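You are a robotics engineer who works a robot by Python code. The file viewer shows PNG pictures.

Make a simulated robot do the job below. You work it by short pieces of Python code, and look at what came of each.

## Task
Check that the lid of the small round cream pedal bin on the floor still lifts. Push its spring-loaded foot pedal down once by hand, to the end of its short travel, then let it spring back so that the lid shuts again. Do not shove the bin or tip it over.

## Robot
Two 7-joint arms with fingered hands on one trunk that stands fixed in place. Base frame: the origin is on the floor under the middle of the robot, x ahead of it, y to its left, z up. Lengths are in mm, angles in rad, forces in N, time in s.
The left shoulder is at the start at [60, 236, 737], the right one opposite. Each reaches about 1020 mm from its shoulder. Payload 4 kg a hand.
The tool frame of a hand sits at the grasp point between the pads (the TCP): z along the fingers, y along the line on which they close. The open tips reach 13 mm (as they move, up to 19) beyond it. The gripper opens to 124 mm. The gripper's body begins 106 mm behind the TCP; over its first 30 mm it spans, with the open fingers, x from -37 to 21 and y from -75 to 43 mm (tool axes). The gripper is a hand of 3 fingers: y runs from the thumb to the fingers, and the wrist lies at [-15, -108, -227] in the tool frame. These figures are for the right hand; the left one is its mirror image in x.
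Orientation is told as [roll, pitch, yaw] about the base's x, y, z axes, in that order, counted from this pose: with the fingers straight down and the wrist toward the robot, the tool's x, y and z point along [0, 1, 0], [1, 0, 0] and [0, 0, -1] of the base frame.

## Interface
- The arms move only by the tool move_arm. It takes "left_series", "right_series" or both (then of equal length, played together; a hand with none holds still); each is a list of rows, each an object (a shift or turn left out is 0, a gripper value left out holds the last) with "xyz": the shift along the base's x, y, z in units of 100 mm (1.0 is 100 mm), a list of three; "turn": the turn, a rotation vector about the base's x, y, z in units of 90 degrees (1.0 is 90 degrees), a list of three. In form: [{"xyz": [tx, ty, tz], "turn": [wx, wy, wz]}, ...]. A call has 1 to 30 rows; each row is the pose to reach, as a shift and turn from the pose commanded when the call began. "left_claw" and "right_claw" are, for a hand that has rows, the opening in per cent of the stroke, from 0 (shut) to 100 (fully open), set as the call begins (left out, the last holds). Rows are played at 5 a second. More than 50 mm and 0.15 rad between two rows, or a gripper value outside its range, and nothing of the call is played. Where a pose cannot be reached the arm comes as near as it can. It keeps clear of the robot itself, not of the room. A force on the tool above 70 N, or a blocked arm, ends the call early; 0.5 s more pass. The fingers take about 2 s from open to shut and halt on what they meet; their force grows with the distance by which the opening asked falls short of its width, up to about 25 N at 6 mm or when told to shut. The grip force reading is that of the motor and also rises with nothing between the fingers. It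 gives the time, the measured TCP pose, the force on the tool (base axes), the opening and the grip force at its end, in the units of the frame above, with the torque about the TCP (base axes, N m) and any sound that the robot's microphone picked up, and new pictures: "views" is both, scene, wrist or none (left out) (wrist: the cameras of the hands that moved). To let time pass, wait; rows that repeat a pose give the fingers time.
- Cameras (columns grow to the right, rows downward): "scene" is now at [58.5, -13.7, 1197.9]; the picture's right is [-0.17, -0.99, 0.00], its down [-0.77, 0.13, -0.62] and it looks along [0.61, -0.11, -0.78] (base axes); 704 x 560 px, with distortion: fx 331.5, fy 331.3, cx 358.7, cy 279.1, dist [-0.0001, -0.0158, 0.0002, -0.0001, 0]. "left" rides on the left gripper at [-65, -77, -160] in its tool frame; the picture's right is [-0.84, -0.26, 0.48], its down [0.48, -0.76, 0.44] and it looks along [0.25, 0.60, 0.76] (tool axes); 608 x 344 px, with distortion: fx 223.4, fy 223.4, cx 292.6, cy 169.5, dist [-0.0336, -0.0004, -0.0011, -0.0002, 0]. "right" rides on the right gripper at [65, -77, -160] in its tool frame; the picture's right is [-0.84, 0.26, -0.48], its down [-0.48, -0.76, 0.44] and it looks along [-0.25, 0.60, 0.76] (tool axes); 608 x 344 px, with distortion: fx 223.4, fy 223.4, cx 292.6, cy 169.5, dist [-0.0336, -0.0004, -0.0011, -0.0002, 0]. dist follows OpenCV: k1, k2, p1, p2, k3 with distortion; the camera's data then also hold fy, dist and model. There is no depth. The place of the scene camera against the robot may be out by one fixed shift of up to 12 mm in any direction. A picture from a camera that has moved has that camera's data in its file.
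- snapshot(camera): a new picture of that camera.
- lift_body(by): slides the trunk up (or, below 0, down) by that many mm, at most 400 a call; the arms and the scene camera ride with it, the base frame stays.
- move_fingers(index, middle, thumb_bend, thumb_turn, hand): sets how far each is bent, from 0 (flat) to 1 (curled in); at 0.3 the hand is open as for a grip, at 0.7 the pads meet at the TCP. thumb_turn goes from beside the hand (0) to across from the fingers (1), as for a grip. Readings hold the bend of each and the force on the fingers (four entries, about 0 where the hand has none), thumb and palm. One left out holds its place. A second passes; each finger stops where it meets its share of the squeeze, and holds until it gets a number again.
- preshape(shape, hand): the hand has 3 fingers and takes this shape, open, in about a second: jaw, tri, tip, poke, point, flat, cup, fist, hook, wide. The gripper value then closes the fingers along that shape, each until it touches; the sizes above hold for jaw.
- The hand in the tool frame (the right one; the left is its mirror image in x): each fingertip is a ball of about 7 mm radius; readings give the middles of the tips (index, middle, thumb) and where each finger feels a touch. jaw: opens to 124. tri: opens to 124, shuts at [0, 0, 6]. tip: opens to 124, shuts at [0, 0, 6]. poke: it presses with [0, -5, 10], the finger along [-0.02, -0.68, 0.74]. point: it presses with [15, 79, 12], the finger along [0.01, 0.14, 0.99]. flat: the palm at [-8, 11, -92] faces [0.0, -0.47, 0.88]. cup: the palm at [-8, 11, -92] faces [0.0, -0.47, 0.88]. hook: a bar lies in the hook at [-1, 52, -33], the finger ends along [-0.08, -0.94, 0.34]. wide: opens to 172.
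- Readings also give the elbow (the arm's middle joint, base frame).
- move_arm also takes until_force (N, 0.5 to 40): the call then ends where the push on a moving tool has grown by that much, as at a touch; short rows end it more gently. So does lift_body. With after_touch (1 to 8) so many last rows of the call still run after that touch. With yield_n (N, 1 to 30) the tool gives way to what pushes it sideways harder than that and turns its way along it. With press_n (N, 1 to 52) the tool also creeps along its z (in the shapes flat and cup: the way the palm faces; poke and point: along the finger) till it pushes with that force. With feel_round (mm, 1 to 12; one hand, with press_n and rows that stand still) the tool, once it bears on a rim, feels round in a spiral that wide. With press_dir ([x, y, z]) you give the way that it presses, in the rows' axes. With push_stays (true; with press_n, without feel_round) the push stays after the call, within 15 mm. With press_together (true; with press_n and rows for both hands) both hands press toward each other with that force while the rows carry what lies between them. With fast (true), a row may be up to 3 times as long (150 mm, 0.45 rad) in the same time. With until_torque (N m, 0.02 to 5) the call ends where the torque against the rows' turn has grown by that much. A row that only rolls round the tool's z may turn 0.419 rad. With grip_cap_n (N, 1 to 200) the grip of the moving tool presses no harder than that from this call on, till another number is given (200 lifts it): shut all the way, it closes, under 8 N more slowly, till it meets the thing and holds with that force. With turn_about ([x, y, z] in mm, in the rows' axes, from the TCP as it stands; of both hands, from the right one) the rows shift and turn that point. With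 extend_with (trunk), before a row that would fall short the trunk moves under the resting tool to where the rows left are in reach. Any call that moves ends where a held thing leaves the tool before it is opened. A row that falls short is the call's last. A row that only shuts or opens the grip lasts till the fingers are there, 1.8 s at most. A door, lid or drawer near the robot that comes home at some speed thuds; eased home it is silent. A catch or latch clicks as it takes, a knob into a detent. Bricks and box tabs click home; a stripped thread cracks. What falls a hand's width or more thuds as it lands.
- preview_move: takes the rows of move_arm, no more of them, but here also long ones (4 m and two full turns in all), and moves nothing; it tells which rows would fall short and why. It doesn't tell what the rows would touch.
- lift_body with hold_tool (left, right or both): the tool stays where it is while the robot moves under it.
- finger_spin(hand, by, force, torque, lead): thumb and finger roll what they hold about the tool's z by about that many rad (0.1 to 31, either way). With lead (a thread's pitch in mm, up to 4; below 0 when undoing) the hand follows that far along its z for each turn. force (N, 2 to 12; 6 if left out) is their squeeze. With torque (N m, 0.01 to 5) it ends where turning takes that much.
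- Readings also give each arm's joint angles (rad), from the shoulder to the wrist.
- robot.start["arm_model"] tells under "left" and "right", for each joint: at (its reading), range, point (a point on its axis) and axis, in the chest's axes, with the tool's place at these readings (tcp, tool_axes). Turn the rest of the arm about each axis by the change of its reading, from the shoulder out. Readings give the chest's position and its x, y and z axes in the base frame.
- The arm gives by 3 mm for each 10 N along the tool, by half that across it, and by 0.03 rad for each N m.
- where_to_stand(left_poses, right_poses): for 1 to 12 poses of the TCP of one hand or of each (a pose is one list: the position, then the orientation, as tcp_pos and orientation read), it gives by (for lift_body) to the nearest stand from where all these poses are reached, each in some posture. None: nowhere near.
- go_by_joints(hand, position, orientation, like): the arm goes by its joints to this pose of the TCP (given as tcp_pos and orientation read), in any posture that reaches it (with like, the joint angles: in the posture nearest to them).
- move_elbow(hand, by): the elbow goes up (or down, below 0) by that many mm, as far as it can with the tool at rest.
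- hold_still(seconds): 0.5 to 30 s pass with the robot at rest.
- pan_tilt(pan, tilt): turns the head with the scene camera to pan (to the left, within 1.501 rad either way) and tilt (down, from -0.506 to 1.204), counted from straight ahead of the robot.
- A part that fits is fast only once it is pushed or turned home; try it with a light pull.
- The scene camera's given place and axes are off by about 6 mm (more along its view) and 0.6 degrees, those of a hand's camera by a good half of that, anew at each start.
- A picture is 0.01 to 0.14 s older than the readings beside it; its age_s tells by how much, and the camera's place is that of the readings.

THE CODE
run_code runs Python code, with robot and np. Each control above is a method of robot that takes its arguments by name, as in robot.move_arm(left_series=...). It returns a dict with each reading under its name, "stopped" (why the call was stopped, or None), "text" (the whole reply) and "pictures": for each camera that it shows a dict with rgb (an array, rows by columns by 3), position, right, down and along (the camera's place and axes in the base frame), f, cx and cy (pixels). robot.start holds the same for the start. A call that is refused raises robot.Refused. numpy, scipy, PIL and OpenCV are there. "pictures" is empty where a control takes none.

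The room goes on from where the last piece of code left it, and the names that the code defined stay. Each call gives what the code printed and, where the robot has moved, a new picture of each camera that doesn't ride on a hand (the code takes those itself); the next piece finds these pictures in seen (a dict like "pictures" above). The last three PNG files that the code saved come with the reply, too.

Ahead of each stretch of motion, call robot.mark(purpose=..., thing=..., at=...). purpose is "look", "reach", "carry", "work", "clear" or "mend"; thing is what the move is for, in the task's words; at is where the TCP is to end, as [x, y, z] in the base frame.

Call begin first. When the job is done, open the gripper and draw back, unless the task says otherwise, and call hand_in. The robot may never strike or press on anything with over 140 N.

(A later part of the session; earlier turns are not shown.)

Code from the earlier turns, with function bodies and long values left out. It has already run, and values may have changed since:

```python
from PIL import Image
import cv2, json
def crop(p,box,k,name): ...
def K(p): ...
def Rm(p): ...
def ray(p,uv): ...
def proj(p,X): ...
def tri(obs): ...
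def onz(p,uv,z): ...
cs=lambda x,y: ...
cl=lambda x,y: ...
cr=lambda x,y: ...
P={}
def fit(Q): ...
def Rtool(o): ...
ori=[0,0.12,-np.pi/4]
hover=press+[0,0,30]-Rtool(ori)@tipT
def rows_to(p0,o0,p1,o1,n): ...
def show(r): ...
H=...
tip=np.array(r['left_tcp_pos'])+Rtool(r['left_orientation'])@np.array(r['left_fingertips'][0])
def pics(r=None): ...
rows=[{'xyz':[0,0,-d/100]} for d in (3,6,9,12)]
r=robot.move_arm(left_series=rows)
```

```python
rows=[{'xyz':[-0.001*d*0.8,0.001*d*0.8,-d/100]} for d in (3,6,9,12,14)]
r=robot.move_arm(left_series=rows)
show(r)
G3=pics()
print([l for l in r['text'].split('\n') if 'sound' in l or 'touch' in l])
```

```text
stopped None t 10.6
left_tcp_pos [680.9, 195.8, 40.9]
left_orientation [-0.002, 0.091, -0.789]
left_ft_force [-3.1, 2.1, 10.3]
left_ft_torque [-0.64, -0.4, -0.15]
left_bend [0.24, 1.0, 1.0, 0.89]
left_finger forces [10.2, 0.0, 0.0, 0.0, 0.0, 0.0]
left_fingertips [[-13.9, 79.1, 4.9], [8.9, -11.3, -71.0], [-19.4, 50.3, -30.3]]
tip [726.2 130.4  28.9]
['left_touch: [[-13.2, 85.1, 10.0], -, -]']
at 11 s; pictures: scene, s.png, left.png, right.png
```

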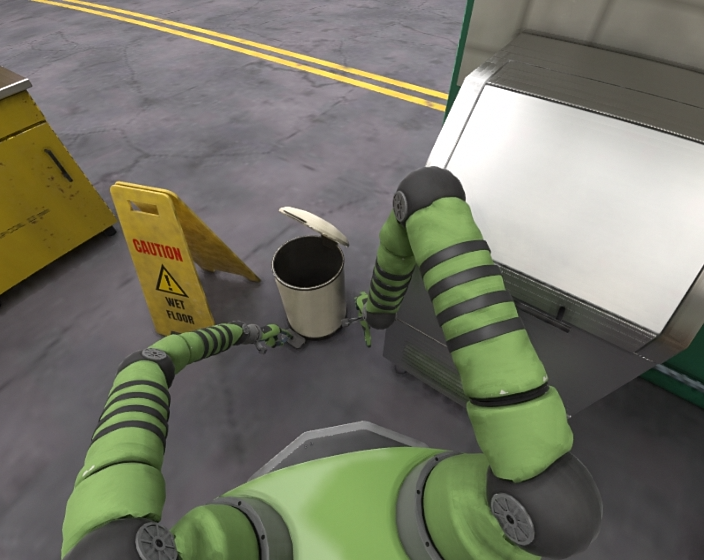

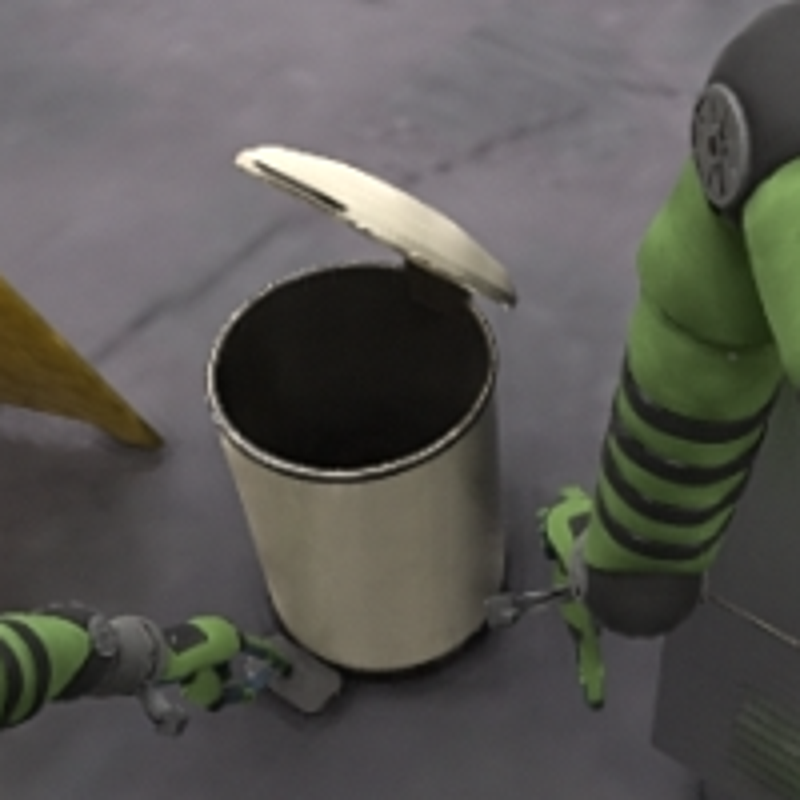

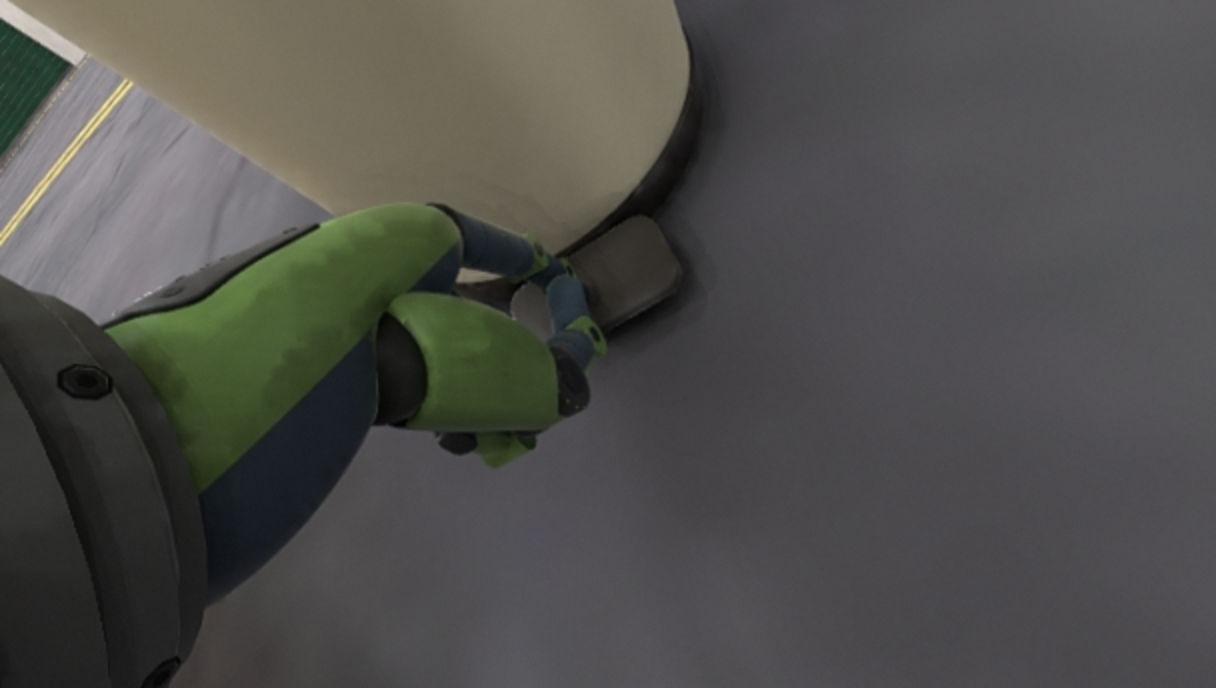

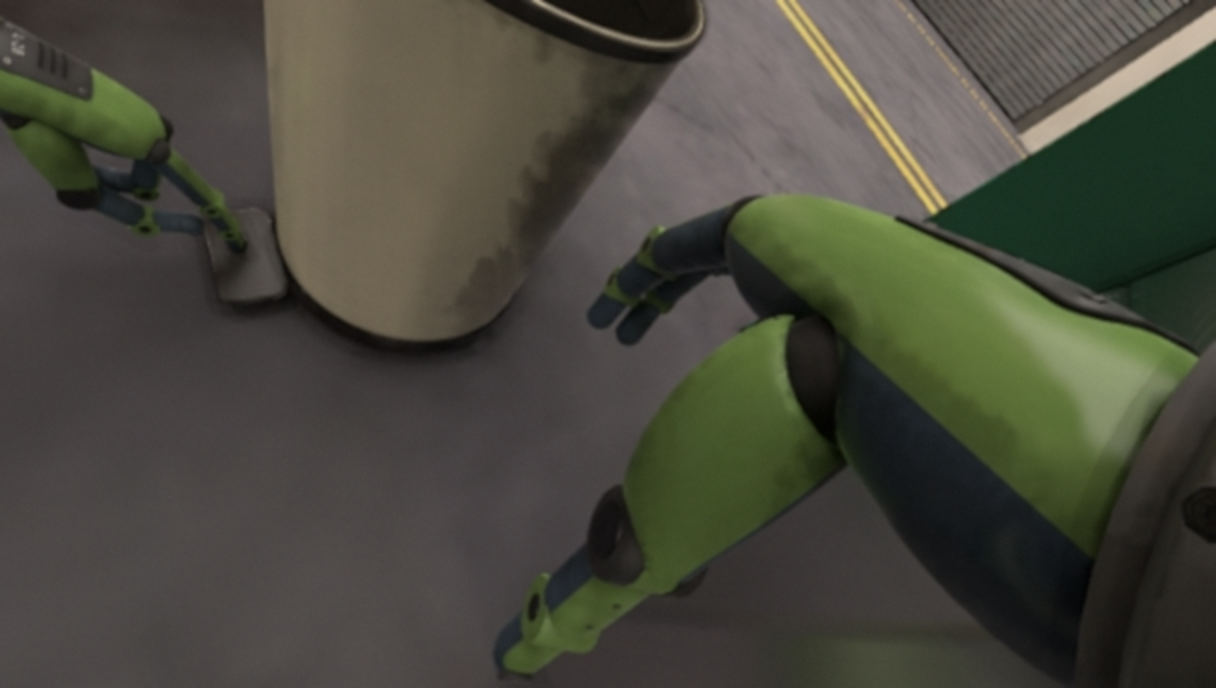

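```python
rows=[{'xyz':[0,0,-d/100]} for d in (3,5.5,7.5,9)]
r=robot.move_arm(left_series=rows)
show(r)
G4=pics()
print([l for l in r['text'].split('\n') if 'sound' in l or 'touch' in l])
```

```text
stopped None t 12.3
left_tcp_pos [681.1, 195.2, 32.9]
left_orientation [0.0, 0.085, -0.787]
left_ft_force [-2.1, 1.4, 13.3]
left_ft_torque [-0.91, -0.66, -0.12]
left_bend [0.24, 1.0, 1.0, 0.89]
left_finger forces [14.0, 0.1, 0.0, 0.1, 0.0, 0.0]
left_fingertips [[-14.4, 78.0, 4.8], [8.9, -11.3, -71.0], [-19.4, 50.3, -30.3]]
tip [725.5 130.3  21.5]
['left_touch: [[-13.5, 85.3, 9.9], -, -]']
at 12 s; pictures: scene, s.png, left.png, right.png
```

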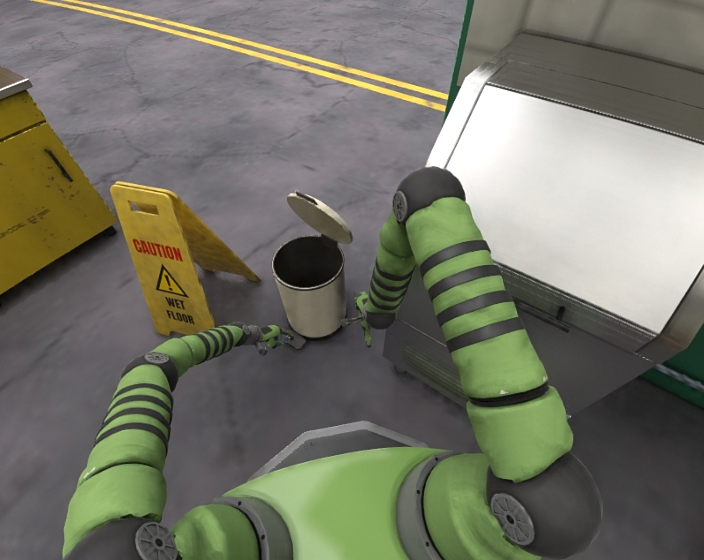

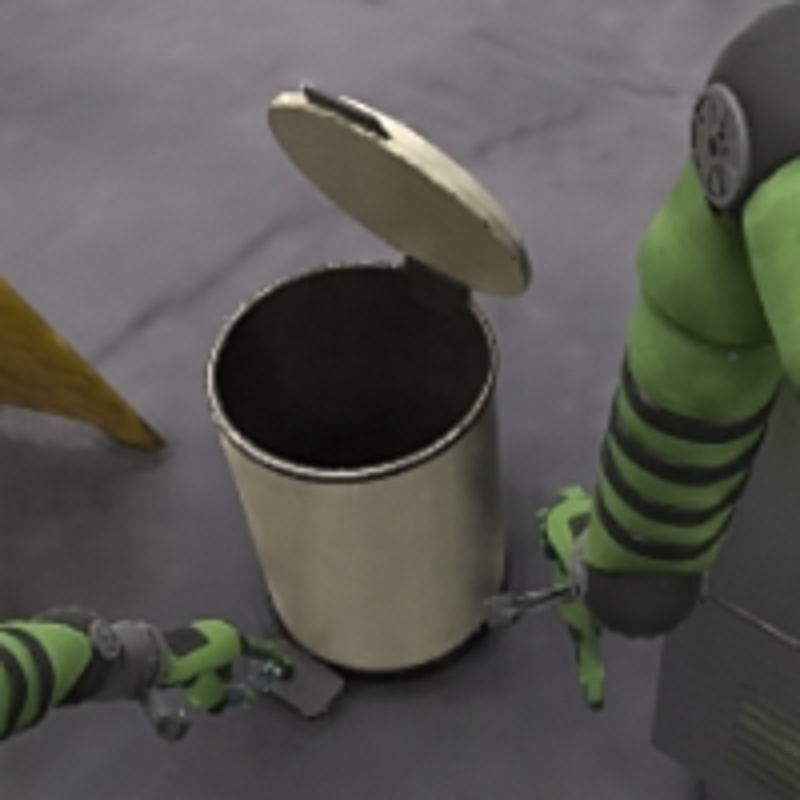

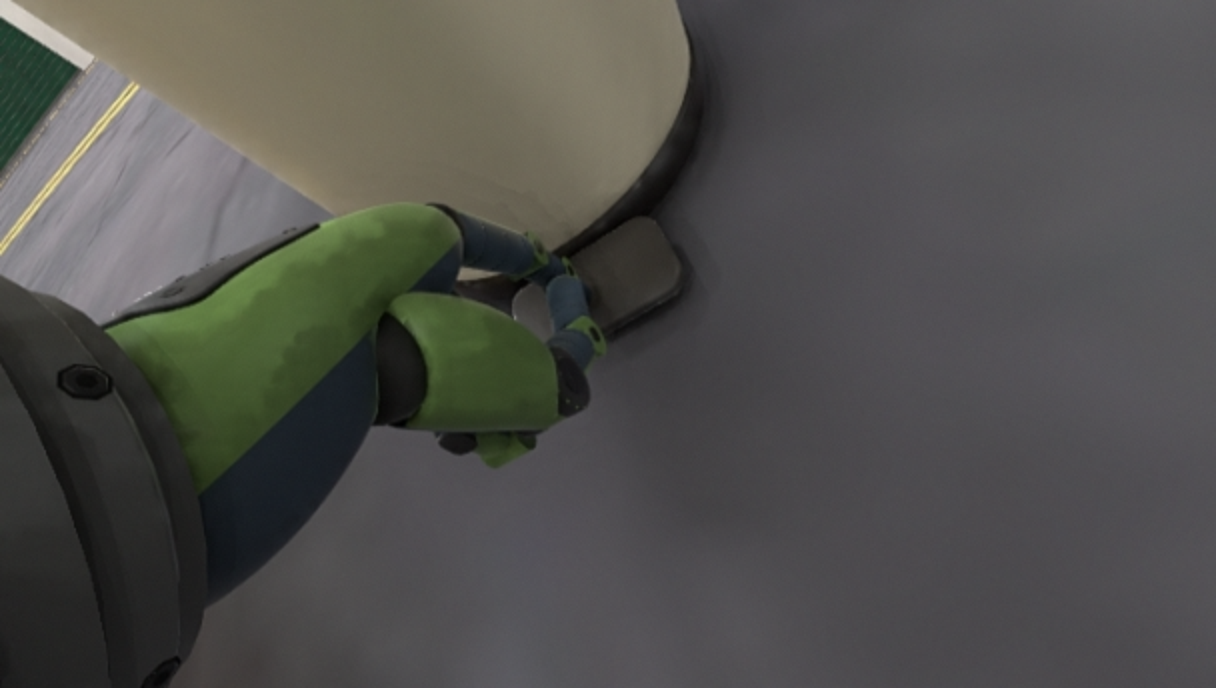

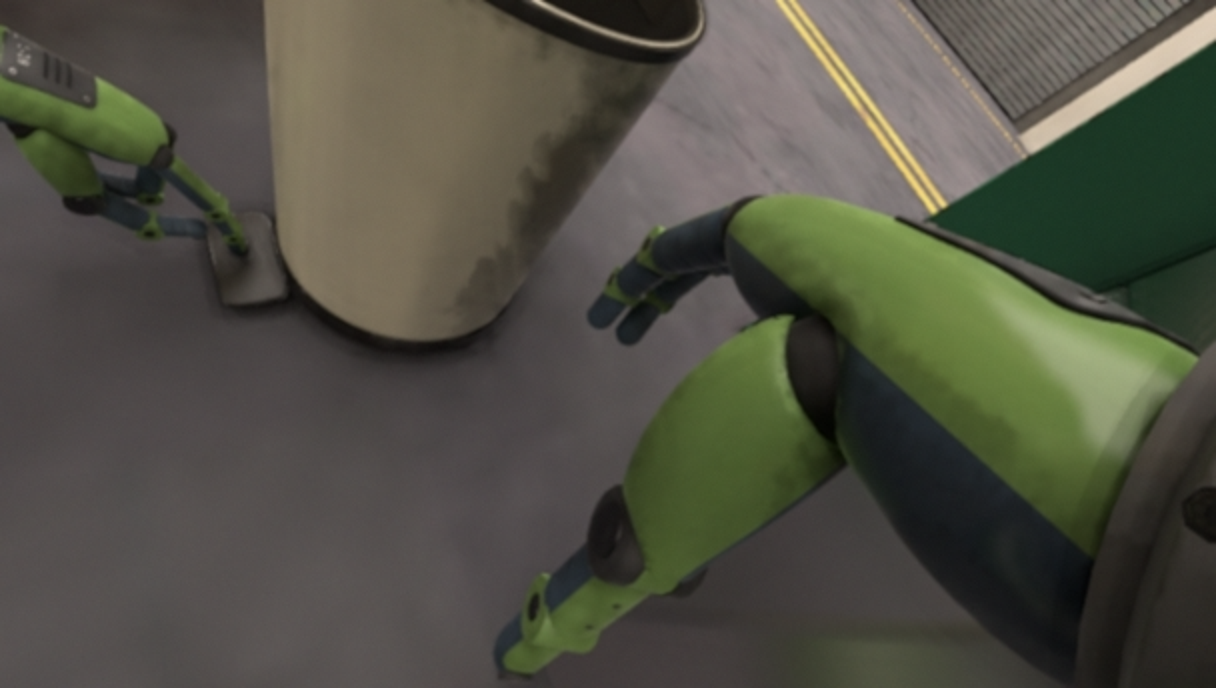

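```python
rows=[{'xyz':[0,0,-d/100]} for d in (2,4)]
r=robot.move_arm(left_series=rows)
show(r)
G5=pics()
print([l for l in r['text'].split('\n') if 'sound' in l or 'touch' in l])
```

```text
stopped None t 13.4
left_tcp_pos [681.9, 194.3, 32.0]
left_orientation [0.002, 0.07, -0.787]
left_ft_force [-5.3, 1.1, 19.6]
left_ft_torque [-1.31, -0.93, -0.21]
left_bend [0.25, 1.0, 1.0, 0.89]
left_finger forces [20.6, 0.1, 0.0, 0.1, 0.0, 0.1]
left_fingertips [[-14.9, 77.9, 4.3], [8.9, -11.3, -71.0], [-19.4, 50.3, -30.3]]
tip [726.  129.   22.2]
['left_touch: [[-13.4, 83.0, 10.0], -, -]']
at 13 s; pictures: scene, s.png, left.png, right.png
```

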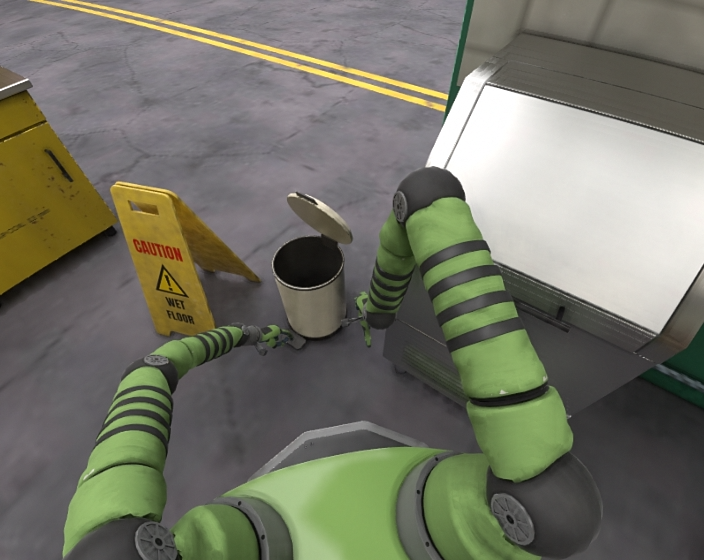

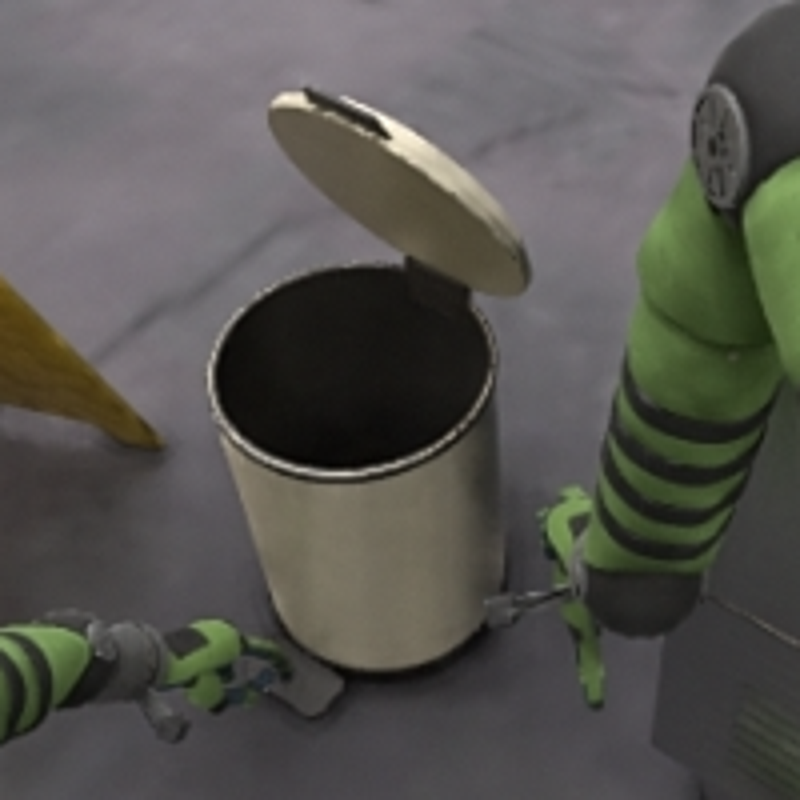

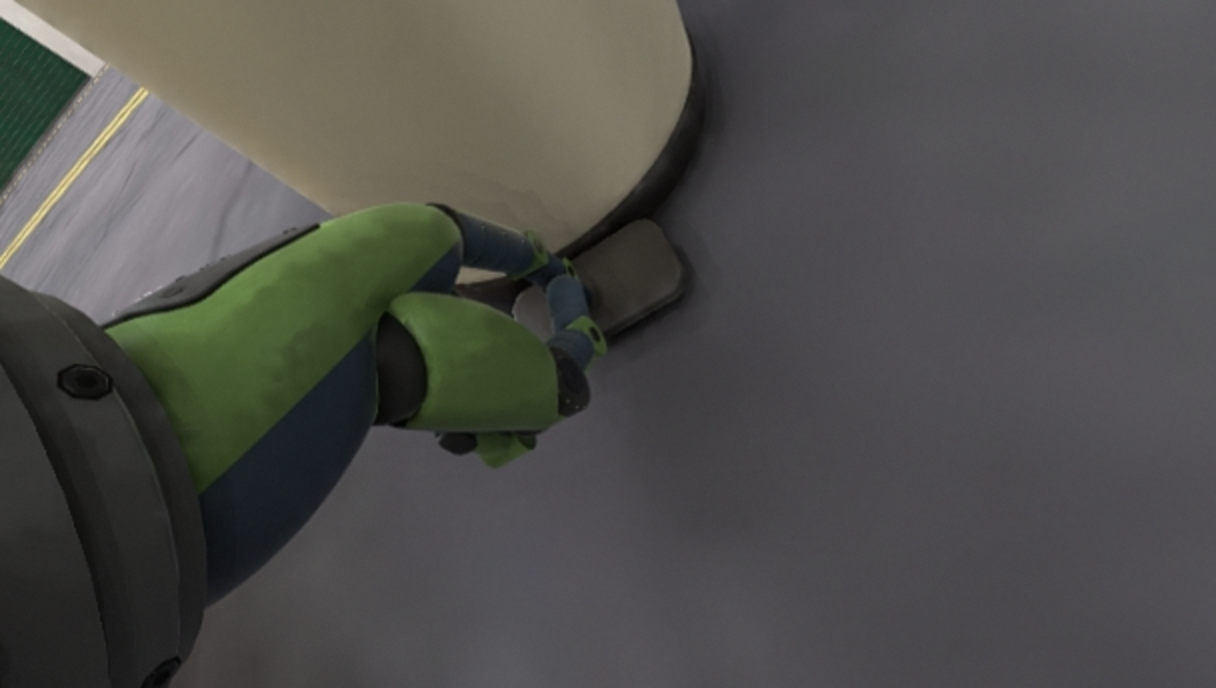

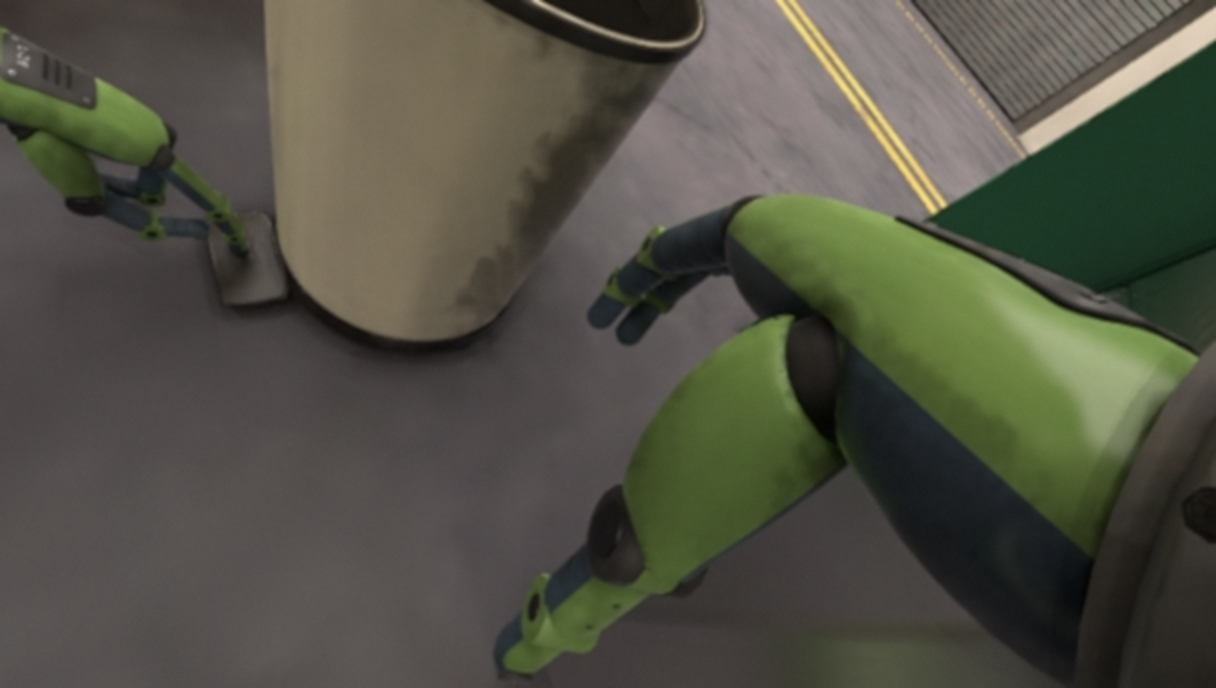

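```python
robot.mark(purpose="clear",thing="foot pedal of the cream pedal bin",at=[600,285,200])
rows=[{'xyz':[0,0,d/100]} for d in (5,11,17,22,27,31,35,39,45,55)]
for s in (0.1,0.27,0.48,0.7,0.87,0.97,1):
    rows.append({'xyz':[-0.8*s**1.3,0.9*s**1.3,0.55+1.22*s]})
r=robot.move_arm(left_series=rows)
show(r)
print([l for l in r['text'].split('\n') if 'sound' in l or 'touch' in l])
if r['stopped'] is None:
    r=robot.preshape(shape='jaw',hand='left')
    show(r);print(r['left_grip_width'])
G6=pics()
```

```text
stopped None t 18.0
left_tcp_pos [598.3, 288.1, 202.6]
left_orientation [0.001, 0.119, -0.783]
left_ft_force [0.4, 0.0, 0.9]
left_ft_torque [0.02, 0.0, 0.01]
left_bend [0.25, 1.0, 1.0, 0.89]
left_finger forces [0.0, 0.0, 0.0, 0.0, 0.0, 0.1]
left_fingertips [[-15.3, 77.9, 4.1], [8.9, -11.3, -71.0], [-19.4, 50.3, -30.3]]
tip [642.  223.  189.3]
[]
stopped None t 18.9
left_tcp_pos [598.6, 288.2, 202.5]
left_orientation [0.002, 0.117, -0.785]
left_ft_force [-0.2, -0.4, -0.5]
left_ft_torque [0.04, 0.0, -0.03]
left_bend [0.3, 0.33, 0.32, 0.98]
left_finger forces [0.0, 0.1, 0.0, 0.0, 0.1, 0.0]
left_fingertips [[-7.6, 68.9, 5.7], [8.5, 63.6, 5.4], [-0.9, -64.9, 4.0]]
tip [641.2 234.9 188.8]
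118.2
at 19 s; pictures: scene, s.png, left.png, right.png
```

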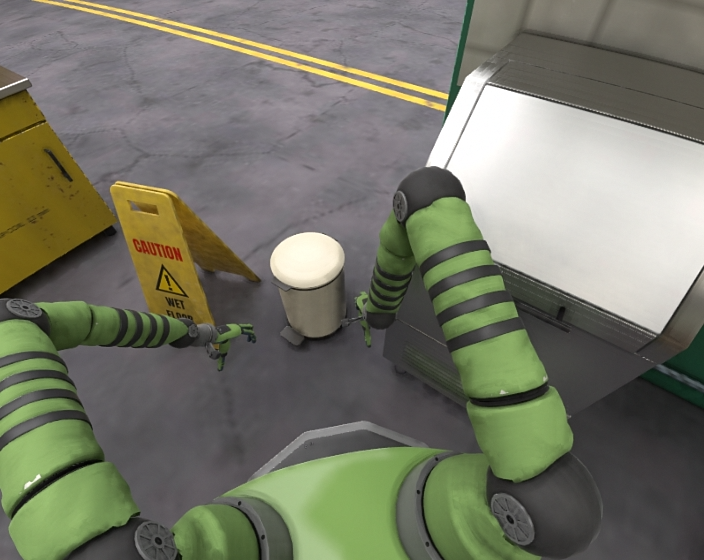

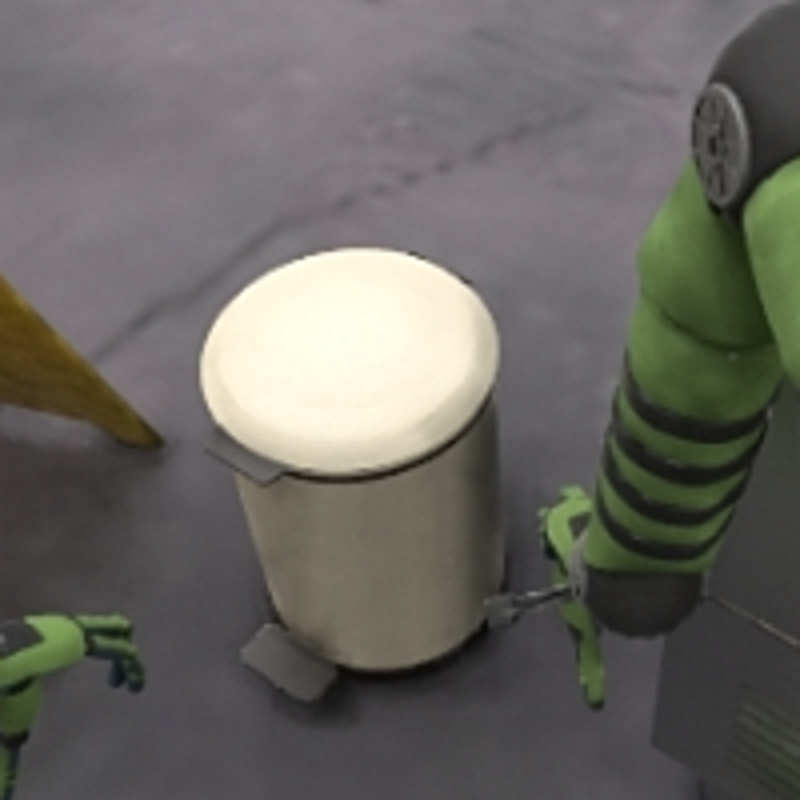

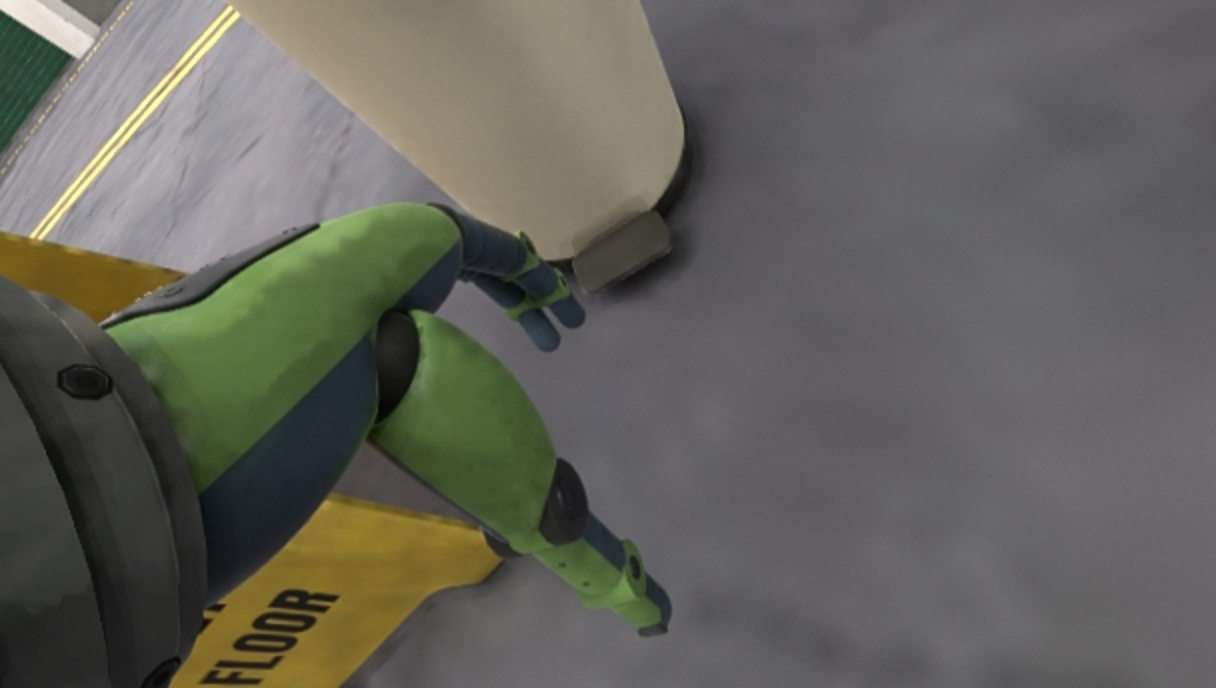

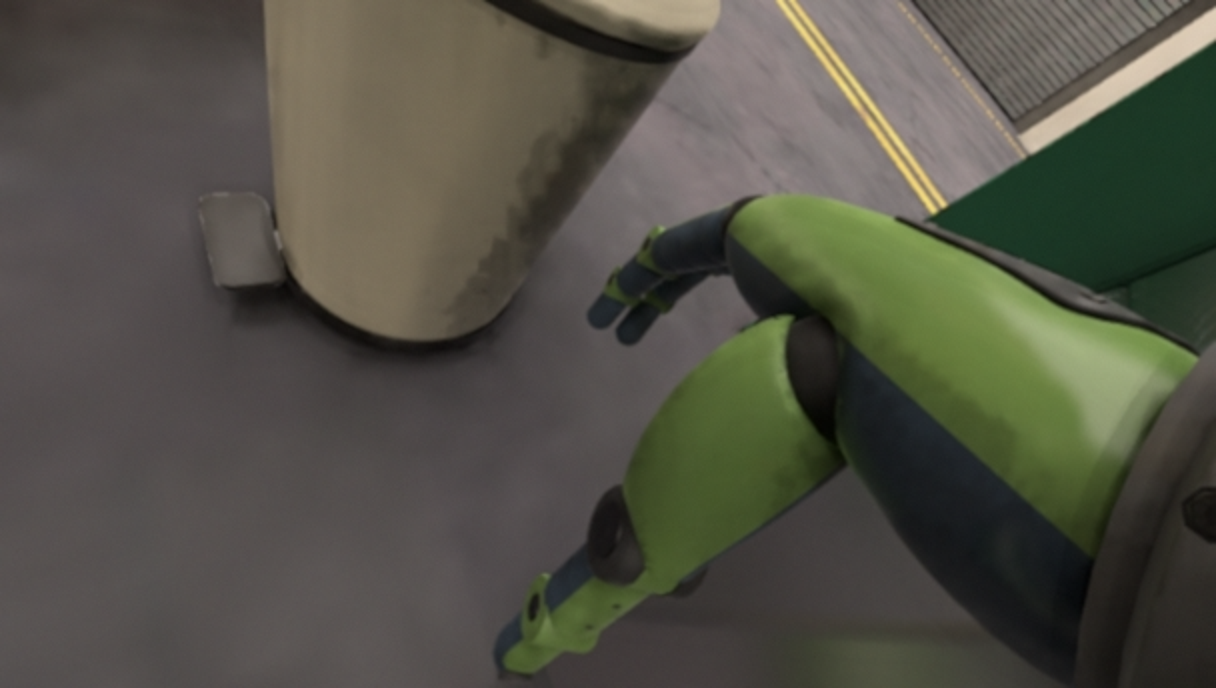

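Request:
hand_in()

```text
Handed in.
```

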